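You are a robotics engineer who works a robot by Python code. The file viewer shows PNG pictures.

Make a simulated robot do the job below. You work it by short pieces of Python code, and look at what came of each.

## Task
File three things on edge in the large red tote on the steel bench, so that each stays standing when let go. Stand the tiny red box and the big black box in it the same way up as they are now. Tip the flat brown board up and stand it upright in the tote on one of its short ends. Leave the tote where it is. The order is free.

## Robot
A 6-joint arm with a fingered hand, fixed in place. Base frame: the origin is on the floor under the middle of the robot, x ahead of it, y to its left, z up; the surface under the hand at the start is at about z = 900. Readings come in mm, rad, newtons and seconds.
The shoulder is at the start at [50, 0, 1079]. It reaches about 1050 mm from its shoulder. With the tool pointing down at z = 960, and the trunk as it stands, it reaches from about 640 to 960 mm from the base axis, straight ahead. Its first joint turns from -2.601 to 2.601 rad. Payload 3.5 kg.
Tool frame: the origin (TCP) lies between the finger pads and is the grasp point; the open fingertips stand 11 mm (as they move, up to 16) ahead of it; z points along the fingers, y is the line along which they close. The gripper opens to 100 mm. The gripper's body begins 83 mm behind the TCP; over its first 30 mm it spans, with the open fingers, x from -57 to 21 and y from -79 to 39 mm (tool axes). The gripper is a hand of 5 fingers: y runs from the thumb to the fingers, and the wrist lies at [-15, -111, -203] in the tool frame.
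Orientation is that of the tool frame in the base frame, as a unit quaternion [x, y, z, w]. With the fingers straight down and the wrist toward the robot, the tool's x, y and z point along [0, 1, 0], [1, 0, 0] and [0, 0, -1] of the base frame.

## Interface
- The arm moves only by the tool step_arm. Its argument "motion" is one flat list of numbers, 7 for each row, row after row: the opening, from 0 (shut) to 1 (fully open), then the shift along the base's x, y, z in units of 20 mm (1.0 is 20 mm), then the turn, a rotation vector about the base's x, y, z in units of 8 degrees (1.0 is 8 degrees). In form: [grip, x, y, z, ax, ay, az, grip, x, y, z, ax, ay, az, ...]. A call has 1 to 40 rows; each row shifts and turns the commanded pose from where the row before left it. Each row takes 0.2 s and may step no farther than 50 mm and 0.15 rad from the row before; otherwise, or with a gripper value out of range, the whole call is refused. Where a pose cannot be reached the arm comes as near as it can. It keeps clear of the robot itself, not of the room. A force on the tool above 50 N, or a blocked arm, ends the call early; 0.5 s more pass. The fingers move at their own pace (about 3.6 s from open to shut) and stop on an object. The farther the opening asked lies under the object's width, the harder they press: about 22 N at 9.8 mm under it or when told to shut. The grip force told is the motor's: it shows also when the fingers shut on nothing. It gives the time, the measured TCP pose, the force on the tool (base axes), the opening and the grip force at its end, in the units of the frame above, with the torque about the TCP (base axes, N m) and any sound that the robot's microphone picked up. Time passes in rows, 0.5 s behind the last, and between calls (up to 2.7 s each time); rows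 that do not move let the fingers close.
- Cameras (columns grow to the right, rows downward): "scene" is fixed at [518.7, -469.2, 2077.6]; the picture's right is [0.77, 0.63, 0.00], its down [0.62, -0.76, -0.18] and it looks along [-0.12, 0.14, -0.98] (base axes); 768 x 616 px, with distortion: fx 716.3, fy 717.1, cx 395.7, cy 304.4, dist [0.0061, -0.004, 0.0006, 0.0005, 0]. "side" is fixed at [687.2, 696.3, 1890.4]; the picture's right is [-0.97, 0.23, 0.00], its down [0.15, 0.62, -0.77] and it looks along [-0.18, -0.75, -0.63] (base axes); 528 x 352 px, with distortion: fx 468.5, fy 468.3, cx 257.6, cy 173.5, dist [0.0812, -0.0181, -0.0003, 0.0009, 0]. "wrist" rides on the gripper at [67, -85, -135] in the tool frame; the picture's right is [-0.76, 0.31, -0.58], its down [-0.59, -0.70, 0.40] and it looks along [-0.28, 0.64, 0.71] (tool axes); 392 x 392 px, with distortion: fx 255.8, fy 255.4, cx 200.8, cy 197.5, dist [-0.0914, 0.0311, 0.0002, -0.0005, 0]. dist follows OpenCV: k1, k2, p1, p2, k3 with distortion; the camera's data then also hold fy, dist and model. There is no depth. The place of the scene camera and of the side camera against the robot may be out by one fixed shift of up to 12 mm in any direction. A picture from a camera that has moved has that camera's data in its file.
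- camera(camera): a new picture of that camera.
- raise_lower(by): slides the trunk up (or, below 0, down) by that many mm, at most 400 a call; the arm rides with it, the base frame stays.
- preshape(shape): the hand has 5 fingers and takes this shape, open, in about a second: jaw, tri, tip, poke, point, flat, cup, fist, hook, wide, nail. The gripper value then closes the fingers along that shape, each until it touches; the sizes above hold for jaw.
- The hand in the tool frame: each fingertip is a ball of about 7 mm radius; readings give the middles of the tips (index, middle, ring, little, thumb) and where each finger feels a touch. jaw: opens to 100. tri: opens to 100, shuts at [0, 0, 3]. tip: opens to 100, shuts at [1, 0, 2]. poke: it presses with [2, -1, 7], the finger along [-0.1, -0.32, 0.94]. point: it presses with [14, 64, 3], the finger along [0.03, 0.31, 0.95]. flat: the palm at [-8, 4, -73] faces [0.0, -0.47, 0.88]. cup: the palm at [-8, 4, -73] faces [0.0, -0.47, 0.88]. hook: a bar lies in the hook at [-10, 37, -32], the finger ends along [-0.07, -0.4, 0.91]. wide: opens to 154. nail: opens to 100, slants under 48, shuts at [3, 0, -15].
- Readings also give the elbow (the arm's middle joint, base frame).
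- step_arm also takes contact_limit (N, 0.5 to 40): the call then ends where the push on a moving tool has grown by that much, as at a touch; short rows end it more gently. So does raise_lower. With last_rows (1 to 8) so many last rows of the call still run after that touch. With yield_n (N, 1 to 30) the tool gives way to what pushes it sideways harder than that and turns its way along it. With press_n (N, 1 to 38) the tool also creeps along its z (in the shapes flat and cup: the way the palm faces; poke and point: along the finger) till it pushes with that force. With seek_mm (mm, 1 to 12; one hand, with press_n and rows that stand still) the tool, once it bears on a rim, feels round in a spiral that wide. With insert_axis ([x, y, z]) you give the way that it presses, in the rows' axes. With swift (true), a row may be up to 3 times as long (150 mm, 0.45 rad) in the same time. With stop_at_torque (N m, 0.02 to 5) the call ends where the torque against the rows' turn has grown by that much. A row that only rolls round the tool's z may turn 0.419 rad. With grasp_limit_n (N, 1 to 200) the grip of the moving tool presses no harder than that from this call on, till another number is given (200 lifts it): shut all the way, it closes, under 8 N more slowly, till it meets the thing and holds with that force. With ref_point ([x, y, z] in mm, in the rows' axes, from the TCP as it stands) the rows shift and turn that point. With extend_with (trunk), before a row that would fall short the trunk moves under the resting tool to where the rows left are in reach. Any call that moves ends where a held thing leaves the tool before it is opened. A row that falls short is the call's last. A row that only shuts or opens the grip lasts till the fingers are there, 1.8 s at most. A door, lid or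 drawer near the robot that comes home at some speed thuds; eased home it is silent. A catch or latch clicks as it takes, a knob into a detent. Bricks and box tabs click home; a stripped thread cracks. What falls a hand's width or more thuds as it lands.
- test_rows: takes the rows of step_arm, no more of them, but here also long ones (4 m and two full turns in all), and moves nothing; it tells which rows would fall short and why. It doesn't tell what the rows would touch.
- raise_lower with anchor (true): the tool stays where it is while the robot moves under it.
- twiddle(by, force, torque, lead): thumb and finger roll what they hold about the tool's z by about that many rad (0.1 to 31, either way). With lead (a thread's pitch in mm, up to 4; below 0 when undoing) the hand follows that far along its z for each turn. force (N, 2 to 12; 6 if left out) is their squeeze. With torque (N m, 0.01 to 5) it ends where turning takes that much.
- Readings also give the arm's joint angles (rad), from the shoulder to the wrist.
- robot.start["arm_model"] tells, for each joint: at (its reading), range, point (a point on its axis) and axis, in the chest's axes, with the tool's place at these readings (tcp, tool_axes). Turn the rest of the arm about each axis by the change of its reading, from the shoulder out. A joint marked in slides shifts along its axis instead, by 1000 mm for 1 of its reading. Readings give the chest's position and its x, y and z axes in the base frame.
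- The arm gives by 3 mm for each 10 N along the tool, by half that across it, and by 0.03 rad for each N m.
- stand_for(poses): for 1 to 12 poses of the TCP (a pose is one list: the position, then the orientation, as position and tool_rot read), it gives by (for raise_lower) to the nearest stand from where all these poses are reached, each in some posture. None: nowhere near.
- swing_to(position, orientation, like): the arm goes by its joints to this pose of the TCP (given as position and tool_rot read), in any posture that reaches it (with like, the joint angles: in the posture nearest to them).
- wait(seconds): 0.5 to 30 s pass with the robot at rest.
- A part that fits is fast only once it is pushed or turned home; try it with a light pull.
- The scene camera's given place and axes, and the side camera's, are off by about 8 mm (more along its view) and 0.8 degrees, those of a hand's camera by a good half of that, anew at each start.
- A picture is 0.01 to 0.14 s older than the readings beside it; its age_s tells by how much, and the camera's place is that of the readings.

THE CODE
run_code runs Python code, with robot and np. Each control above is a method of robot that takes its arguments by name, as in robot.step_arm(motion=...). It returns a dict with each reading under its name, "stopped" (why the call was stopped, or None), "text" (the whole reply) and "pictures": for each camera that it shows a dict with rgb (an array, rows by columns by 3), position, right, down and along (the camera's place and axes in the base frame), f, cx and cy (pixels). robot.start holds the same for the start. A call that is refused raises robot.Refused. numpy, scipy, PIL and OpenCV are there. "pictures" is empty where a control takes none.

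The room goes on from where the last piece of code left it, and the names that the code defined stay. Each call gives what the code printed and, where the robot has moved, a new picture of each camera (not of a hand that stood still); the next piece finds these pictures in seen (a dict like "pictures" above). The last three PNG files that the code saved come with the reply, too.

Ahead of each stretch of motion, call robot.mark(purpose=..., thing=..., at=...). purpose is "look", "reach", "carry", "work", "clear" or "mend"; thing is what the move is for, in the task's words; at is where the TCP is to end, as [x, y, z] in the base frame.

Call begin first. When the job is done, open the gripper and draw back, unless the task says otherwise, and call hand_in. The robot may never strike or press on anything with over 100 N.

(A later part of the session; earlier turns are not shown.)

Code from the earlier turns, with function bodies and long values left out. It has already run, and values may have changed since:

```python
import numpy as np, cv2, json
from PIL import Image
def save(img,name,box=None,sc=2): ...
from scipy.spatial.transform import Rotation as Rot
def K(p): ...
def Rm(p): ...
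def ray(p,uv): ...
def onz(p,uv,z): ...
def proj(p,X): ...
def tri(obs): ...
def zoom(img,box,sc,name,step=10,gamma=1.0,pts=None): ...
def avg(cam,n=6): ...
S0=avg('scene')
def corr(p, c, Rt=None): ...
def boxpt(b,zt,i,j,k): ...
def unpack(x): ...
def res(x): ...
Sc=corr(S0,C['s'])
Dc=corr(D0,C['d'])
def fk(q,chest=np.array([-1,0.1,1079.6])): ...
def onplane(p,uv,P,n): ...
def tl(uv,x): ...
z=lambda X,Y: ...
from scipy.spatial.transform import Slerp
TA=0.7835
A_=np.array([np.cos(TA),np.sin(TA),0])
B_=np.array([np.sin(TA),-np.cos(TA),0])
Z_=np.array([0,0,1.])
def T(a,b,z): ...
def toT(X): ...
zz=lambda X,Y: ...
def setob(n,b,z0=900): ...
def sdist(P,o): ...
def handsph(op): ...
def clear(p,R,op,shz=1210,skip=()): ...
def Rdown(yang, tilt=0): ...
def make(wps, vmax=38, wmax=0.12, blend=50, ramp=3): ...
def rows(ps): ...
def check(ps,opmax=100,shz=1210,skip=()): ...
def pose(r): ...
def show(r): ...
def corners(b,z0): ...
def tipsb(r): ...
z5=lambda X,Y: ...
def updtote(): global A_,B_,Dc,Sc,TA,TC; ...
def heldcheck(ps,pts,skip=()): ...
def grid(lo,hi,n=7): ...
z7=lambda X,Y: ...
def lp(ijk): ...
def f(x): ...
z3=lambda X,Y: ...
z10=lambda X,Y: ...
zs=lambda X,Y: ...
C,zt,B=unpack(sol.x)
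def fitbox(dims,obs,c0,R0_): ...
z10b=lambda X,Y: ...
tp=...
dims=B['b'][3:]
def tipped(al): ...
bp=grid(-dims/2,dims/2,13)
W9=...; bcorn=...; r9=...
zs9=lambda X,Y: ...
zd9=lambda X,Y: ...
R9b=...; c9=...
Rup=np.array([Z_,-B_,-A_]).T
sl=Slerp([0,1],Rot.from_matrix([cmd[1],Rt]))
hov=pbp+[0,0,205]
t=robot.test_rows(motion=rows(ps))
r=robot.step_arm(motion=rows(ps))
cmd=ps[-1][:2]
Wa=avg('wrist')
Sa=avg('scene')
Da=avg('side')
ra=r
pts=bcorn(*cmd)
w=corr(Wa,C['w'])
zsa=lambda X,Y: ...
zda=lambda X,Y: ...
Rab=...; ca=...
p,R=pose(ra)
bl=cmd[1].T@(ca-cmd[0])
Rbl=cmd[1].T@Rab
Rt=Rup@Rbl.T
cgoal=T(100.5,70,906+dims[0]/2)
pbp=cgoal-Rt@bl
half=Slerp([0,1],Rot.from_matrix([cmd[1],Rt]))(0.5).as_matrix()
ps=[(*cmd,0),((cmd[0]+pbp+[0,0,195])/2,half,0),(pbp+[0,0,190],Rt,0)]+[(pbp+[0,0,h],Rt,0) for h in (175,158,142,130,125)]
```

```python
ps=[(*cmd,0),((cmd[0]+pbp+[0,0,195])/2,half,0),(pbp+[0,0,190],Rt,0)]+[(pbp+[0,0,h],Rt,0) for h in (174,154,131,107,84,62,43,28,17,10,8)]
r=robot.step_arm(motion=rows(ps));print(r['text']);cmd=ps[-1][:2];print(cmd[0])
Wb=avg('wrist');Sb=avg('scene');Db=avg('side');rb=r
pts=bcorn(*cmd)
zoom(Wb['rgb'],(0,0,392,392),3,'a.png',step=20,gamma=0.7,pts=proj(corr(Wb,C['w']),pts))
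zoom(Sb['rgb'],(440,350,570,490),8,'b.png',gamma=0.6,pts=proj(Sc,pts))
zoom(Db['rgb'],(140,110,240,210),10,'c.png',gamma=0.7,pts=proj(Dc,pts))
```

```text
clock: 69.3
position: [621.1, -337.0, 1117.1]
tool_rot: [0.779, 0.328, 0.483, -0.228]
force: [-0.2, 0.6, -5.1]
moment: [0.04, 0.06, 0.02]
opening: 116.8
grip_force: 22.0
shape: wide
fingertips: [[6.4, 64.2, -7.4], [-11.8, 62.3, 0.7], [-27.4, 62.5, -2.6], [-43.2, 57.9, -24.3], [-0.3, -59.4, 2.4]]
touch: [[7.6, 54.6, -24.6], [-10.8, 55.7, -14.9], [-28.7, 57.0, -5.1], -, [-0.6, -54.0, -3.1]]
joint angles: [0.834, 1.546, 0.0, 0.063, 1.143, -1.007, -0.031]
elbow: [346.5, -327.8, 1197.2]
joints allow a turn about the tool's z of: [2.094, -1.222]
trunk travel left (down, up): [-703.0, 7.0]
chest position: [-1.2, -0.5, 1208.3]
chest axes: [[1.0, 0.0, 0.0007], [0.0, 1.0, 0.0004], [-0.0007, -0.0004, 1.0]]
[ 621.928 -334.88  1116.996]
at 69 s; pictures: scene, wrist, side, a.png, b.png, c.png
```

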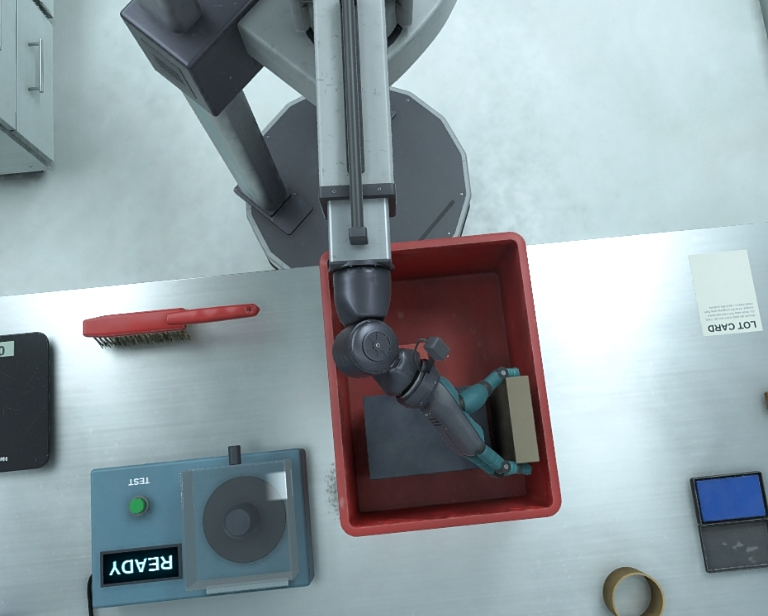

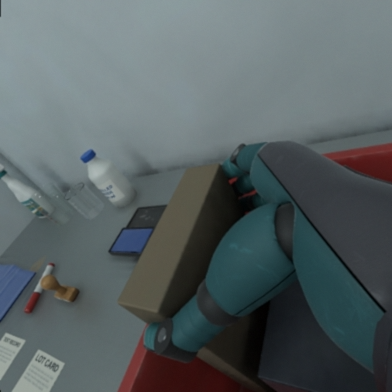

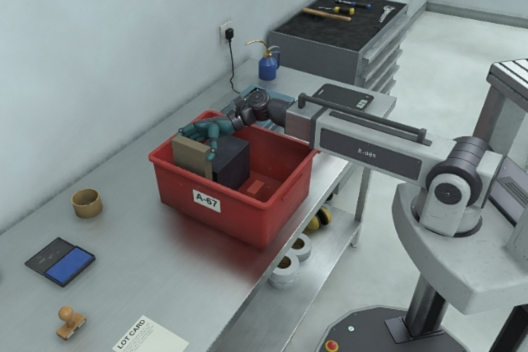

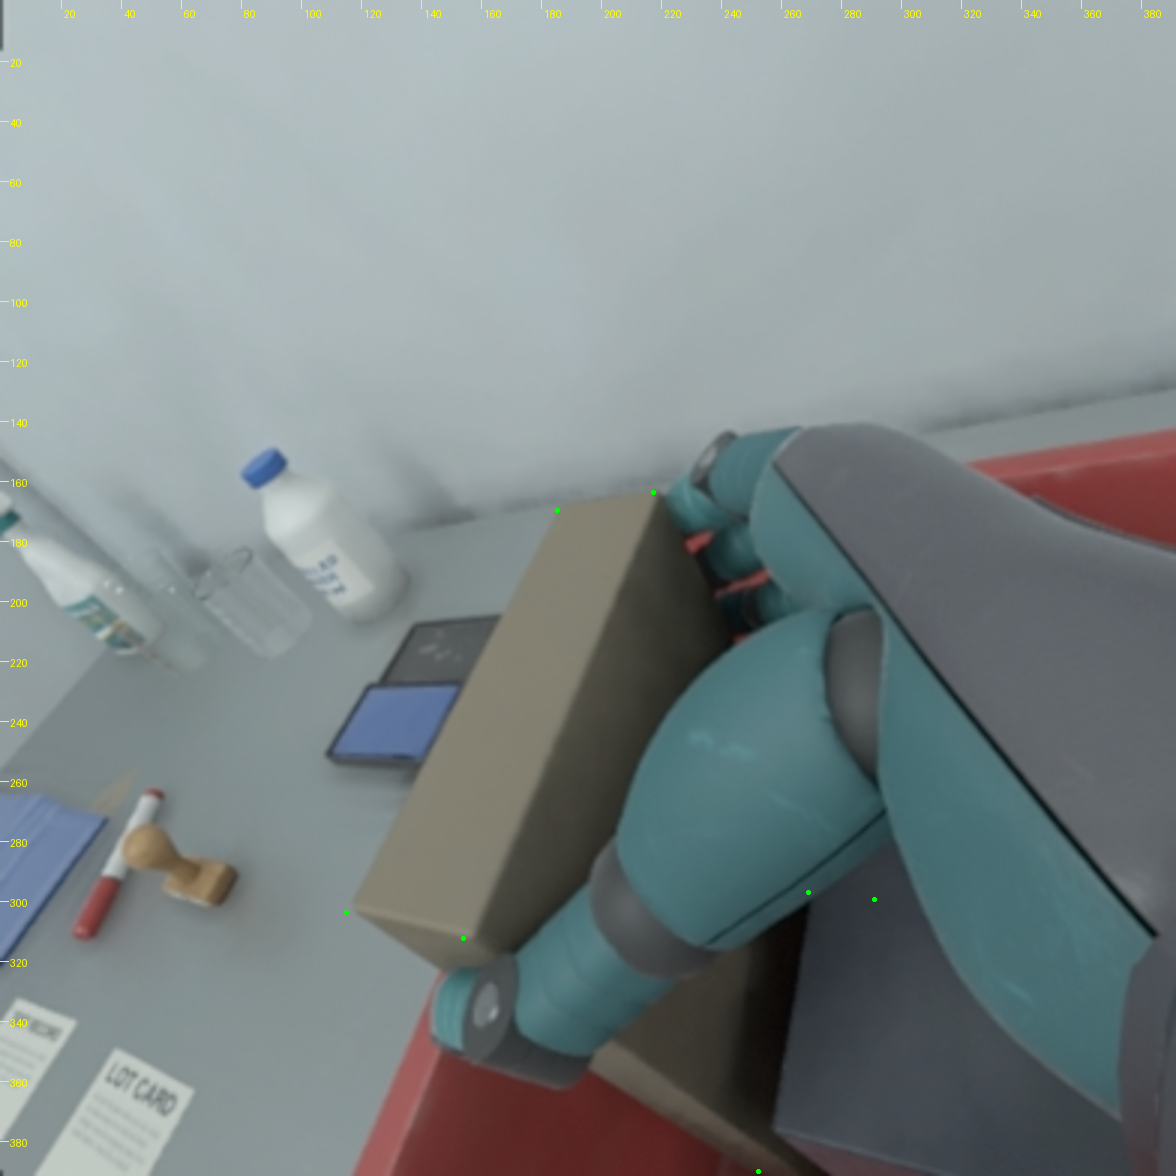

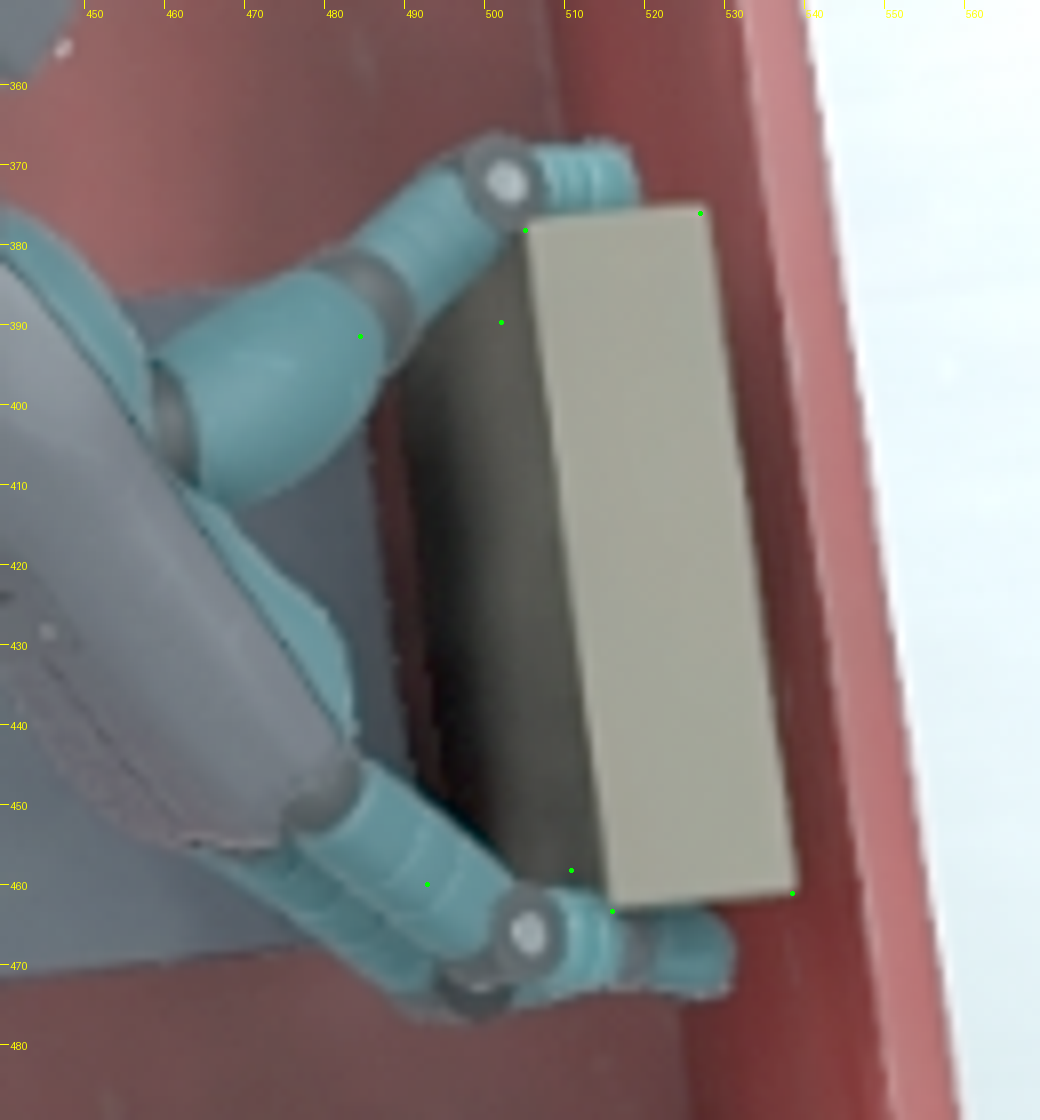

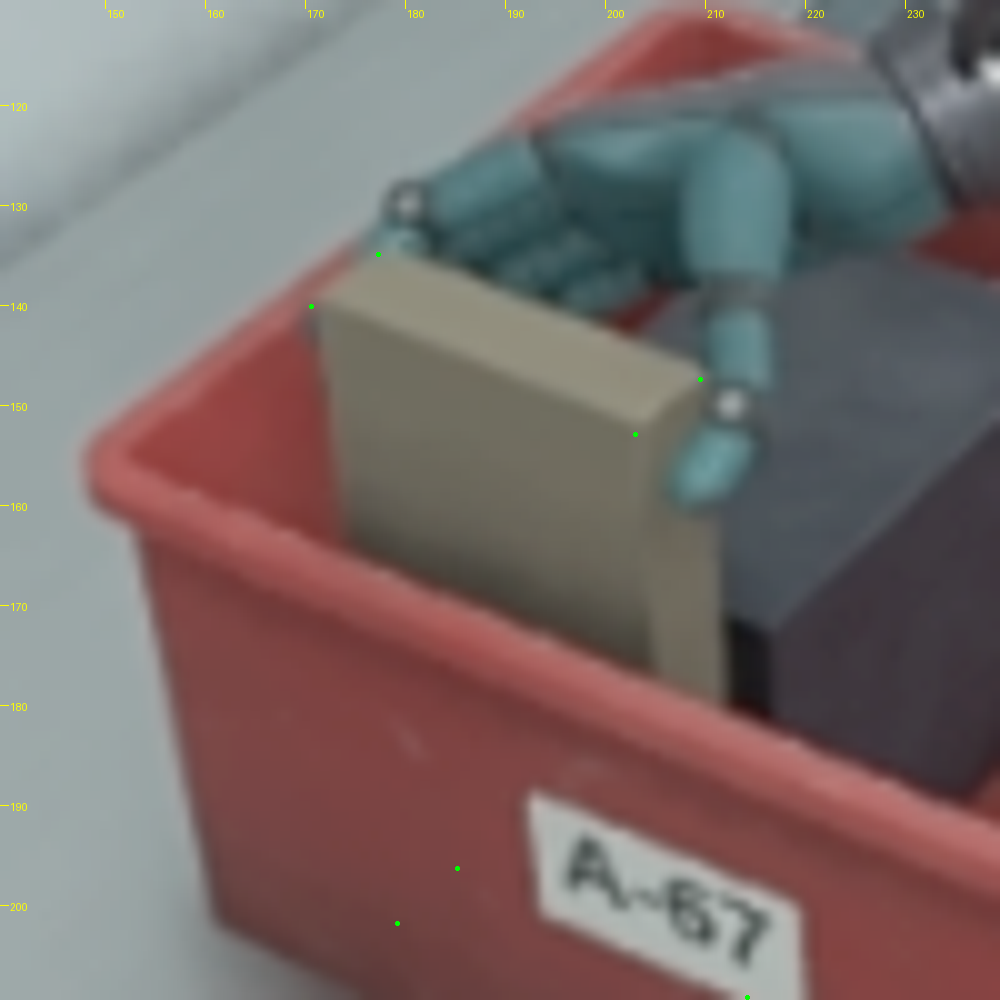

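```python
Sb=avg('scene',16);Wb=avg('wrist',12)
im=np.clip(Sb['rgb'].astype(float)*3.5,0,255).astype(np.uint8)
edge=np.array([cmd[0]+cmd[1]@(bl+Rbl@(dims/2*np.array([-1,j,1]))) for j in np.linspace(-1,1,9)])
zoom(im,(470,380,530,460),12,'b.png',gamma=0.8,pts=proj(Sc,edge))
e2=np.array([cmd[0]+cmd[1]@(bl+Rbl@(dims/2*np.array([i,1,k]))) for i in np.linspace(-1,1,9) for k in(-1,1)])
zoom(np.clip(Wb['rgb'].astype(float)*2.2,0,255).astype(np.uint8),(110,280,300,392),6,'a.png',gamma=0.8,pts=proj(corr(Wb,C['w']),e2))
for v in (400,410,420,430,440):
    row=Sb['rgb'][v-1:v+2,483:502].astype(float).mean(0);print(v,np.round(row[:,0]-row[:,1]).astype(int),np.interp(v,*proj(Sc,edge)[::-1].T[::-1]))
```

```text
400 [-41 -36 -25 -11   3   9   8   3   1   0   0   0   0   0   0   0   0   0
   0] 485.54449828132033
410 [-6 -6 -3  3  9 12 11  8  4  1  0  0  0 -1 -1 -1 -1 -1  0] 486.7705040652369
420 [-6 -6 -5 -4  1  5  8  8  7  4  2  0 -1  0 -1  0  0  0  0] 487.9967881661453
430 [-16  -9  -6  -6  -4  -1   2   5   6   5   3   1   0   0  -1  -1  -1   0
   0] 489.22334765004194
440 [-27 -20 -11  -6  -5  -4  -3   0   3   4   4   2   1   1   0   0  -1   0
   0] 490.4501792898292
at 69 s; pictures: b.png, a.png
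```

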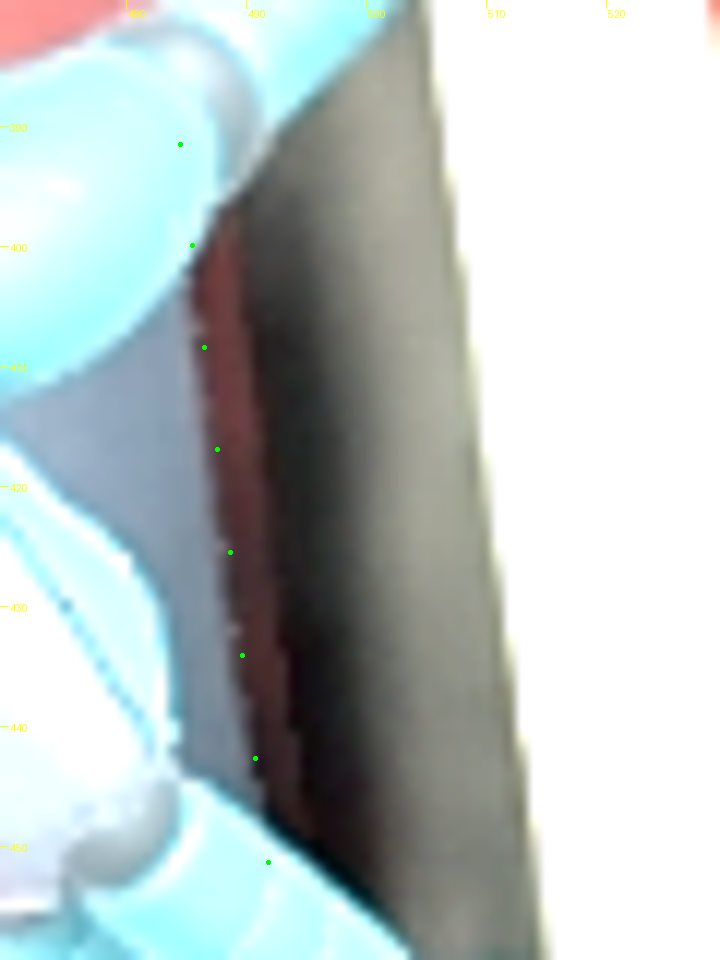

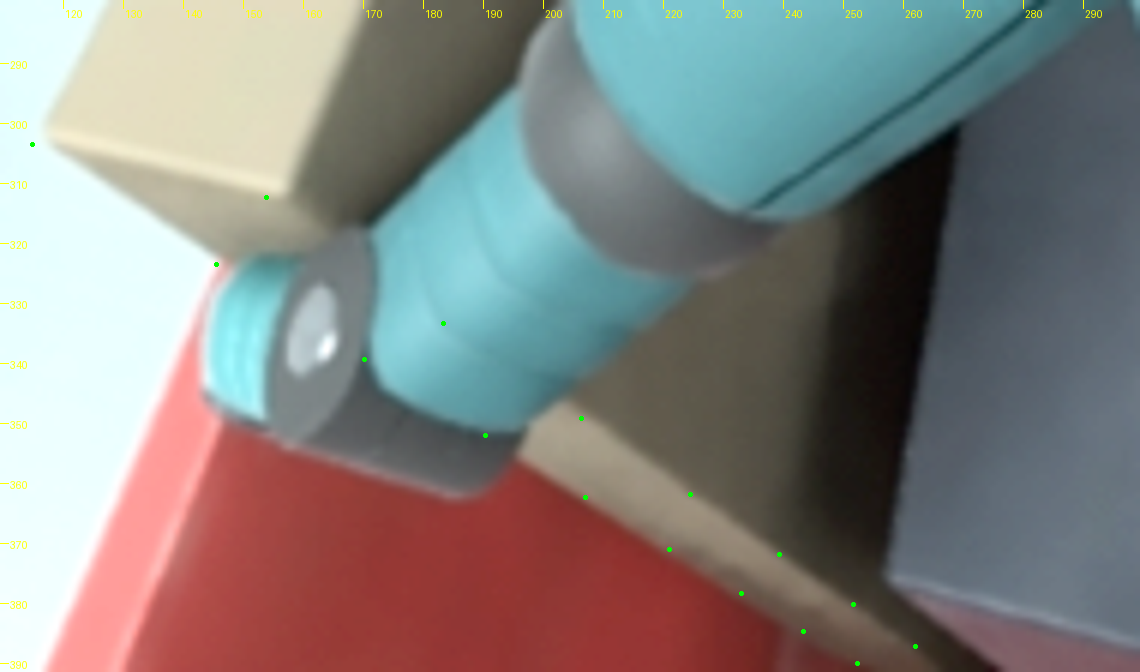

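```python
Rt2=Rot.from_rotvec(np.cross(Z_,A_)*np.radians(1.4)).as_matrix()@cmd[1]
ps=[(*cmd,0),(cmd[0]-[0,0,2],Rt2,0)]
r=robot.step_arm(motion=rows(ps)+[0,0,0,-2/20,0,0,0]*7,contact_limit=4);print(r['text'])
cmd=(np.r_[cmd[0][:2],r['position'][2]],Rt2)
```

```text
clock: 71.5
position: [621.9, -336.2, 1105.5]
tool_rot: [0.784, 0.331, 0.475, -0.223]
force: [-0.2, 0.6, -3.5]
moment: [0.03, 0.0, -0.02]
opening: 116.3
grip_force: 21.7
shape: wide
fingertips: [[5.9, 65.4, -7.0], [-10.1, 62.0, 1.1], [-27.4, 62.5, -2.6], [-43.2, 57.9, -24.3], [1.7, -58.7, 2.4]]
touch: [[7.9, 55.1, -23.9], [-11.2, 56.8, -14.9], [-27.3, 57.5, -5.5], -, [1.0, -53.7, -2.2]]
joint angles: [0.831, 1.532, 0.0, 0.061, 1.127, -0.995, -0.049]
elbow: [347.5, -326.9, 1189.8]
joints allow a turn about the tool's z of: [2.094, -1.222]
trunk travel left (down, up): [-703.0, 7.0]
chest position: [-1.3, -0.4, 1208.3]
chest axes: [[1.0, 0.0, 0.0008], [0.0, 1.0, 0.0003], [-0.0008, -0.0003, 1.0]]
stopped in row 8: the force on the tool changed by as much as was asked; the commanded pose now lies on the row's line, as far along as the tool got
at 71 s; pictures: scene, wrist, side
```

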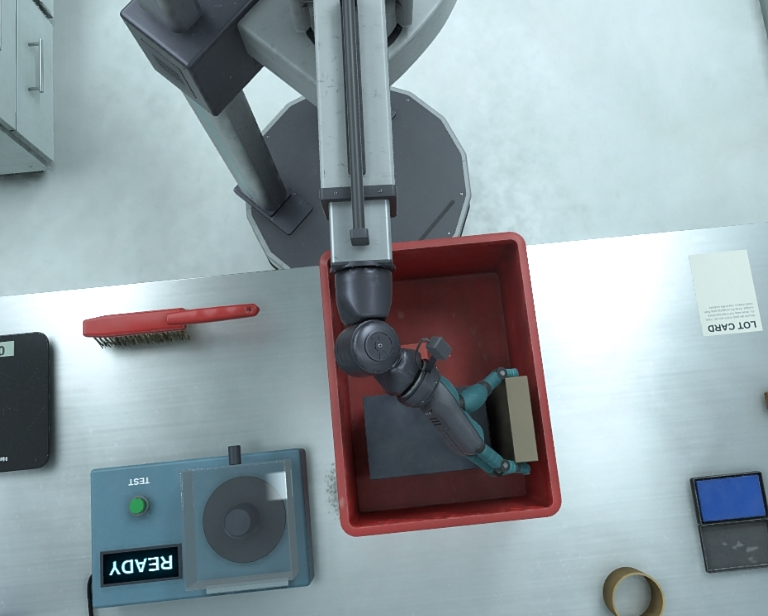

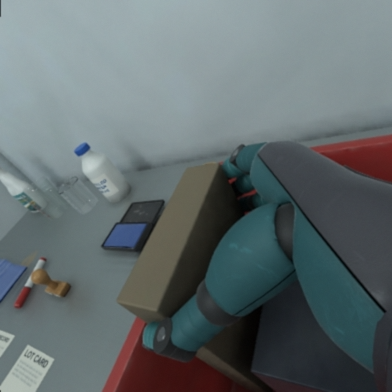

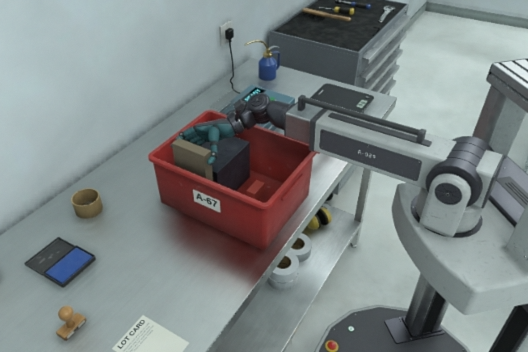

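```python
r=robot.step_arm(motion=[0,0,0,-1.2/20,0,0,0]);print(r['position'],r['force'],r['moment']);cmd=(cmd[0]-[0,0,1.2],cmd[1])
if r['force'][2]>-2.8:
    pend=cmd[0]-7.5*B_-70*A_+[0,0,150]
    robot.mark(purpose='clear',thing='flat brown board',at=list(pend))
    ps=[(*cmd,0)]+[(cmd[0]-B_*d,cmd[1],g) for g,d in [(0.76,1.5),(0.81,4),(0.86,5.5),(0.91,6.5),(0.96,7),(1,7.5)]]
    r=robot.step_arm(motion=rows(ps));print(r['text']);cmd=ps[-1][:2]
Wc2=avg('wrist');Sc2=avg('scene');Dc2=avg('side')
pts=grid(-dims/2,dims/2,2)@Rup.T+T(101,70,905+dims[0]/2)
zoom(Sc2['rgb'],(440,340,570,490),8,'b.png',gamma=0.5,pts=proj(Sc,pts))
zoom(Dc2['rgb'],(140,110,240,210),10,'c.png',gamma=0.7,pts=proj(Dc,pts))
```

```text
[622.2, -336.5, 1105.0] [-1.0, 0.0, 1.1] [-0.03, 0.03, -0.02]
clock: 74.2
position: [616.2, -331.2, 1104.1]
tool_rot: [0.784, 0.331, 0.475, -0.223]
force: [-0.7, 0.9, 0.3]
moment: [-0.02, 0.0, 0.0]
opening: 153.2
grip_force: 0.0
shape: wide
fingertips: [[5.9, 82.5, -19.8], [-10.3, 84.8, -16.8], [-27.1, 83.1, -19.6], [-46.8, 76.0, -41.8], [0.1, -85.3, -14.2]]
joint angles: [0.831, 1.529, 0.0, 0.054, 1.131, -0.993, -0.054]
elbow: [343.0, -322.5, 1191.4]
joints allow a turn about the tool's z of: [2.094, -1.222]
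trunk travel left (down, up): [-703.0, 7.0]
chest position: [-1.5, -0.3, 1208.3]
chest axes: [[1.0, 0.0, 0.001], [0.0, 1.0, 0.0002], [-0.001, -0.0002, 1.0]]
at 74 s; pictures: scene, wrist, side, b.png, c.png
```

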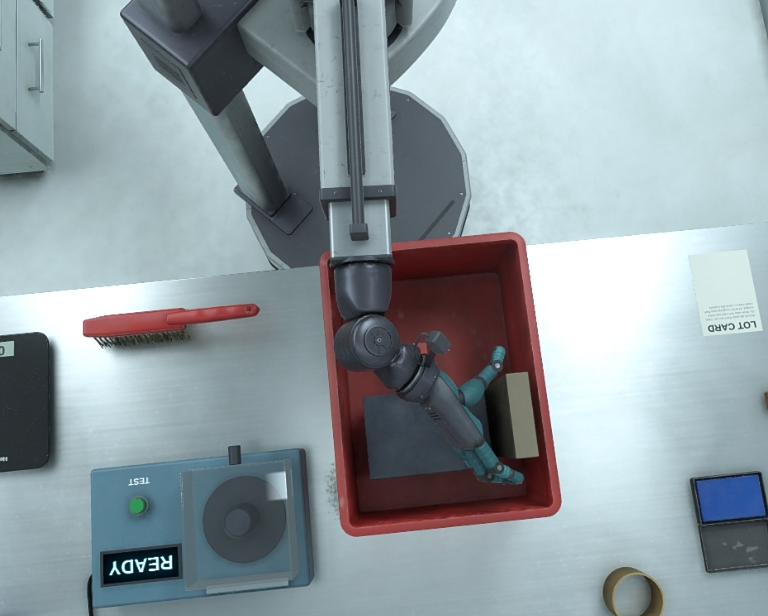

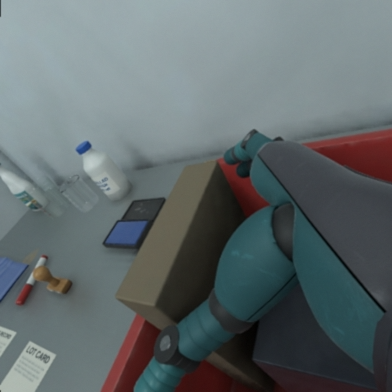

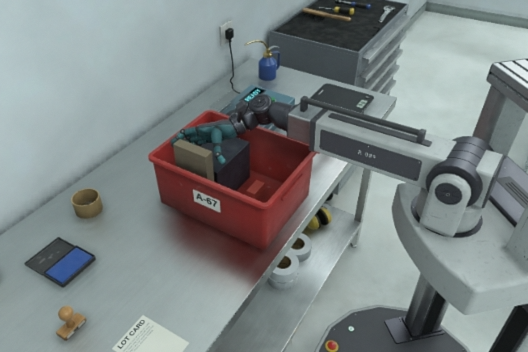

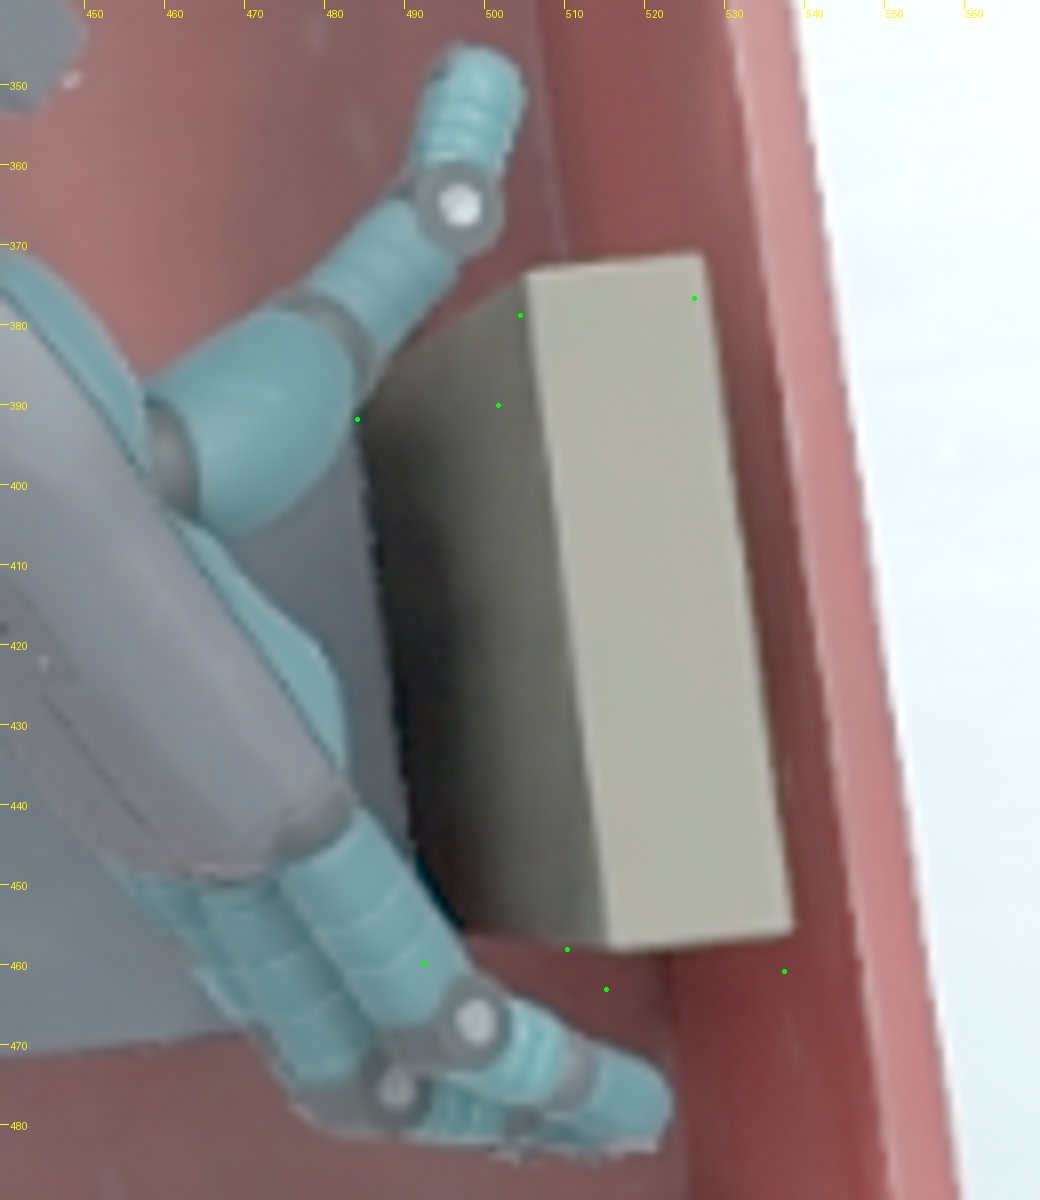

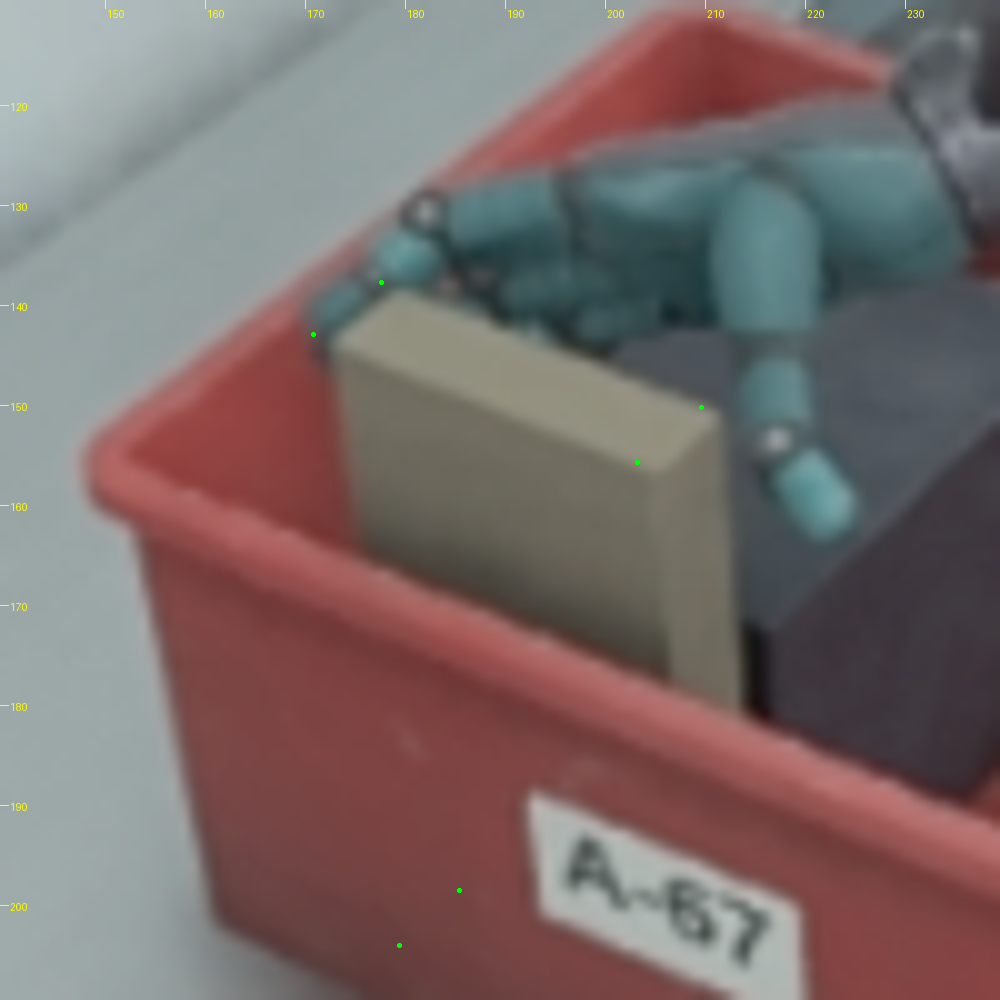

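```python
pend=cmd[0]-55*A_+[0,0,185]
robot.mark(purpose='clear',thing='flat brown board',at=list(pend))
setob('b',[*T(103,63,0)[:2],TA,29,109,229],905)
ps=make([(*cmd,1),(cmd[0]-30*A_+[0,0,25],cmd[1],1),(pend,cmd[1],1)],vmax=30,blend=25)
check(ps,opmax=154,shz=1208)
t=robot.test_rows(motion=rows(ps));print(t['text'])
if 'every row is in reach' in t['text']:
    r=robot.step_arm(motion=rows(ps));print(r['text']);cmd=ps[-1][:2]
Se=avg('scene');De=avg('side')
pts=grid(-dims/2,dims/2,2)@Rup.T+T(103,63,905+dims[0]/2)
zoom(Se['rgb'],(300,215,580,550),4,'a.png',step=20,gamma=0.7,pts=proj(Sc,np.vstack([pts,tp[18:]])))
zoom(De['rgb'],(135,70,345,260),6,'b.png',gamma=0.7,pts=proj(Dc,pts))
Image.fromarray(np.clip(np.abs(Se['rgb'].astype(int)-S0['rgb'])*3,0,255).astype(np.uint8)).save('c.png')
```

```text
10 rows; min clear {'bench': 165, 'wl': 24, 'wr': 61, 'wn': 60, 'wf': 26, 'b': 16, 'r': 162, 'k': 25} L 533 562 bend 57 71
every row is in reach
fingertips at the last pose, as now bent (base frame): [[627.0, -437.0, 1300.0], [626.0, -441.0, 1283.0], [618.0, -449.0, 1271.0], [592.0, -464.0, 1263.0], [507.0, -321.0, 1298.0]]
clock: 76.6
position: [577.4, -369.0, 1288.6]
tool_rot: [0.785, 0.332, 0.474, -0.221]
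force: [-0.5, 0.8, -0.4]
moment: [0.0, 0.0, -0.04]
opening: 153.3
grip_force: 0.0
shape: wide
fingertips: [[5.9, 82.5, -19.8], [-11.2, 83.8, -16.9], [-27.1, 83.1, -19.6], [-47.1, 76.4, -43.0], [0.1, -85.3, -14.2]]
joint angles: [0.932, 1.864, 0.0, 0.082, 1.018, -1.243, 0.222]
elbow: [313.6, -354.4, 1341.6]
joints allow a turn about the tool's z of: [1.571, -1.222]
trunk travel left (down, up): [-703.0, 7.0]
chest position: [-1.6, -0.3, 1208.3]
chest axes: [[1.0, 0.0, 0.0011], [0.0, 1.0, 0.0003], [-0.0011, -0.0003, 1.0]]
at 77 s; pictures: scene, wrist, side, a.png, b.png, c.png
```

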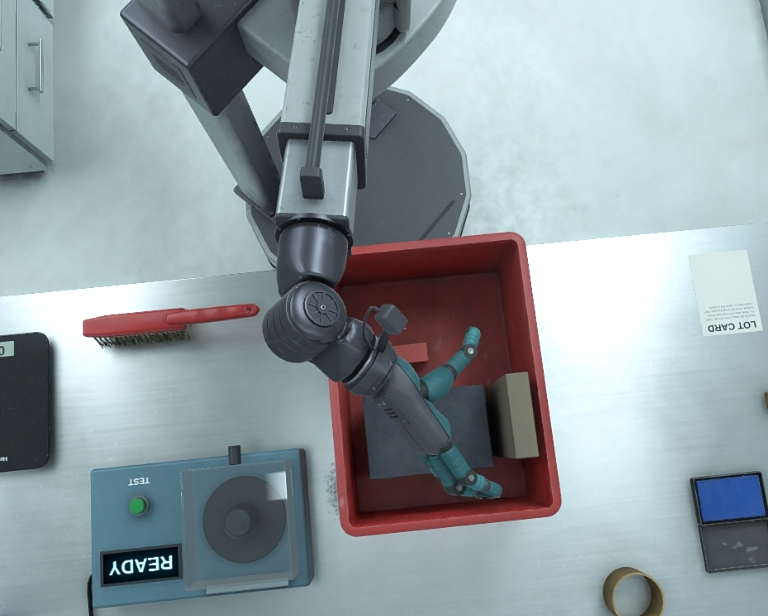

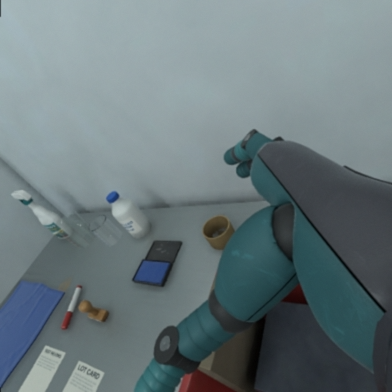

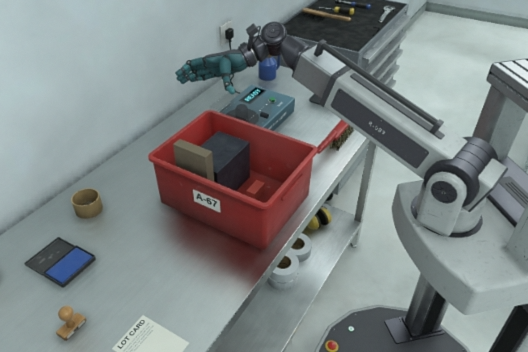

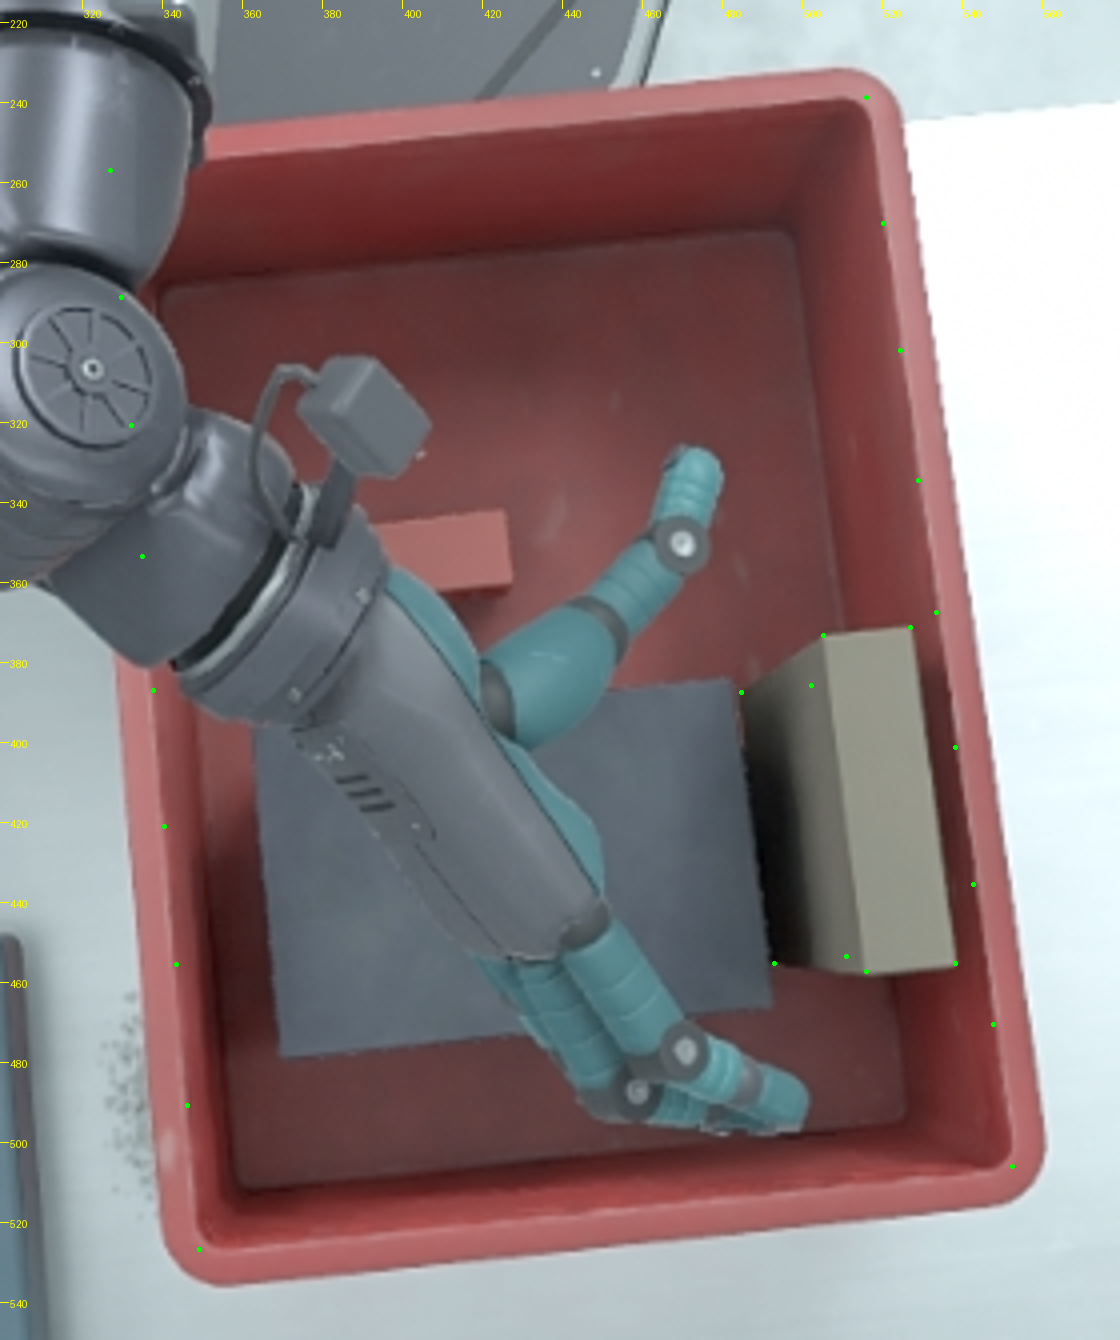

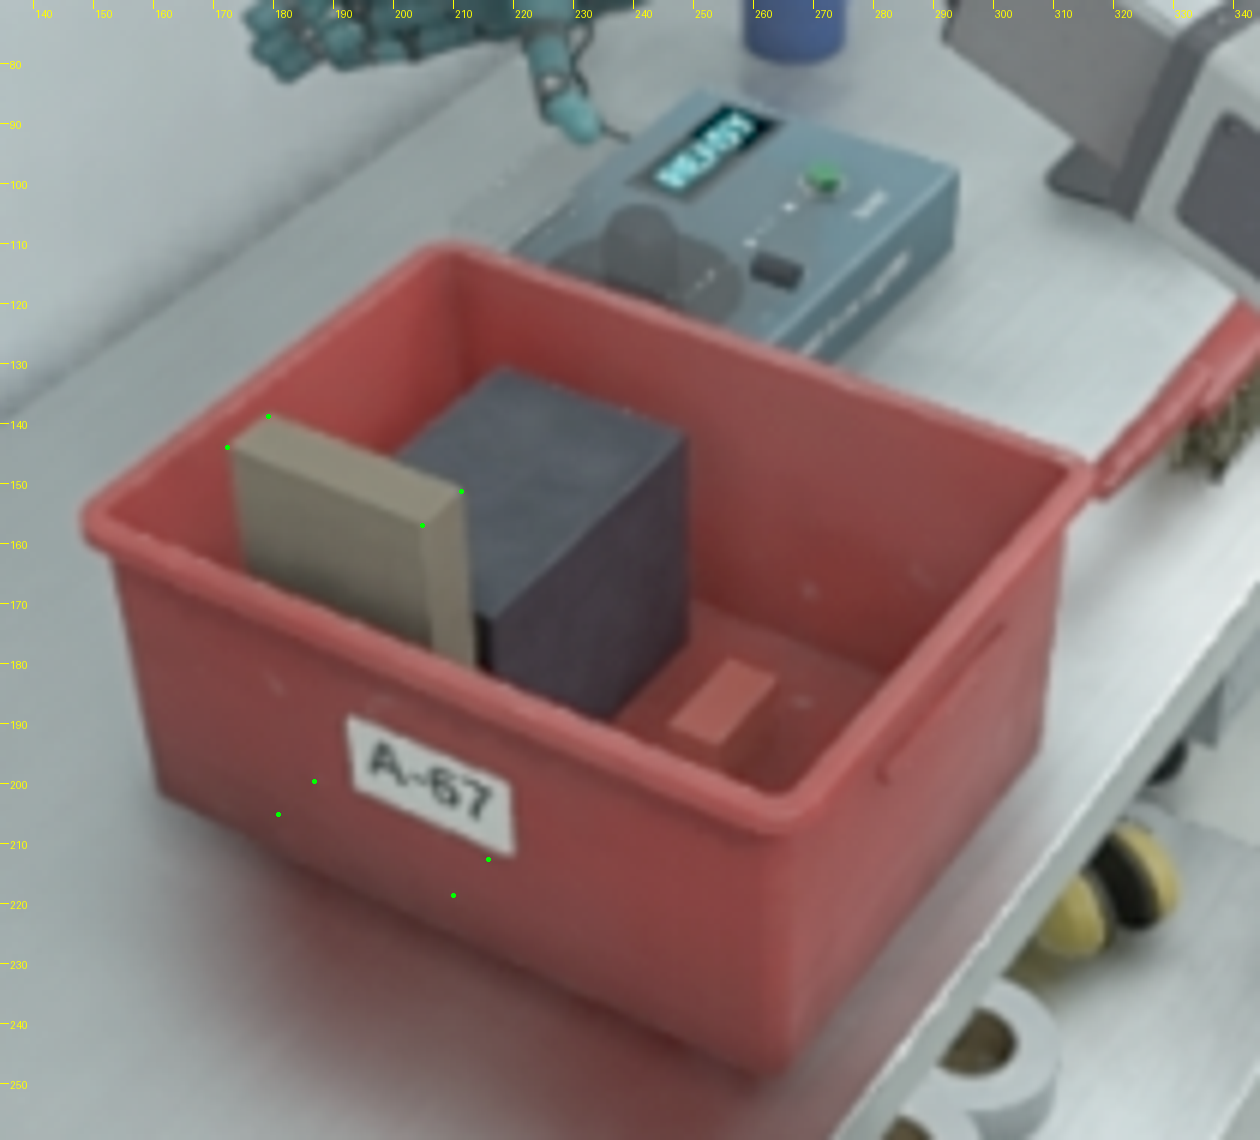

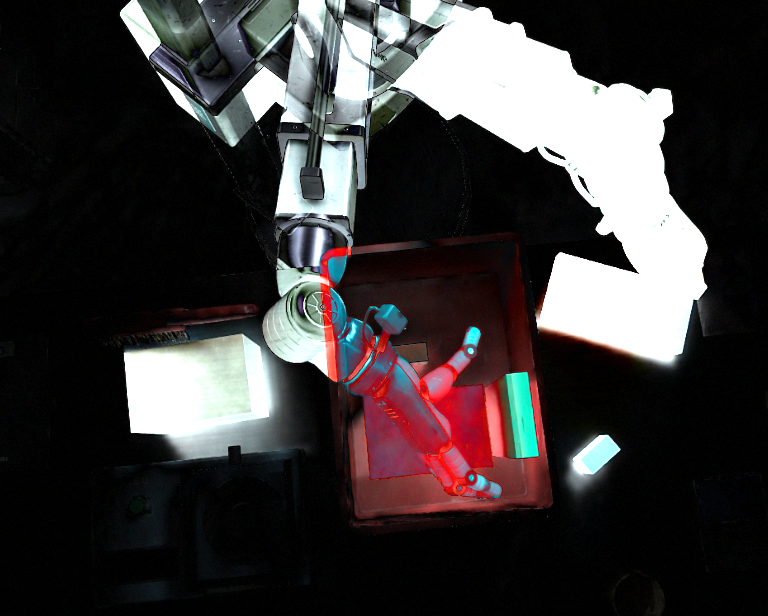

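Request:
hand_in()

```text
Handed in.
```

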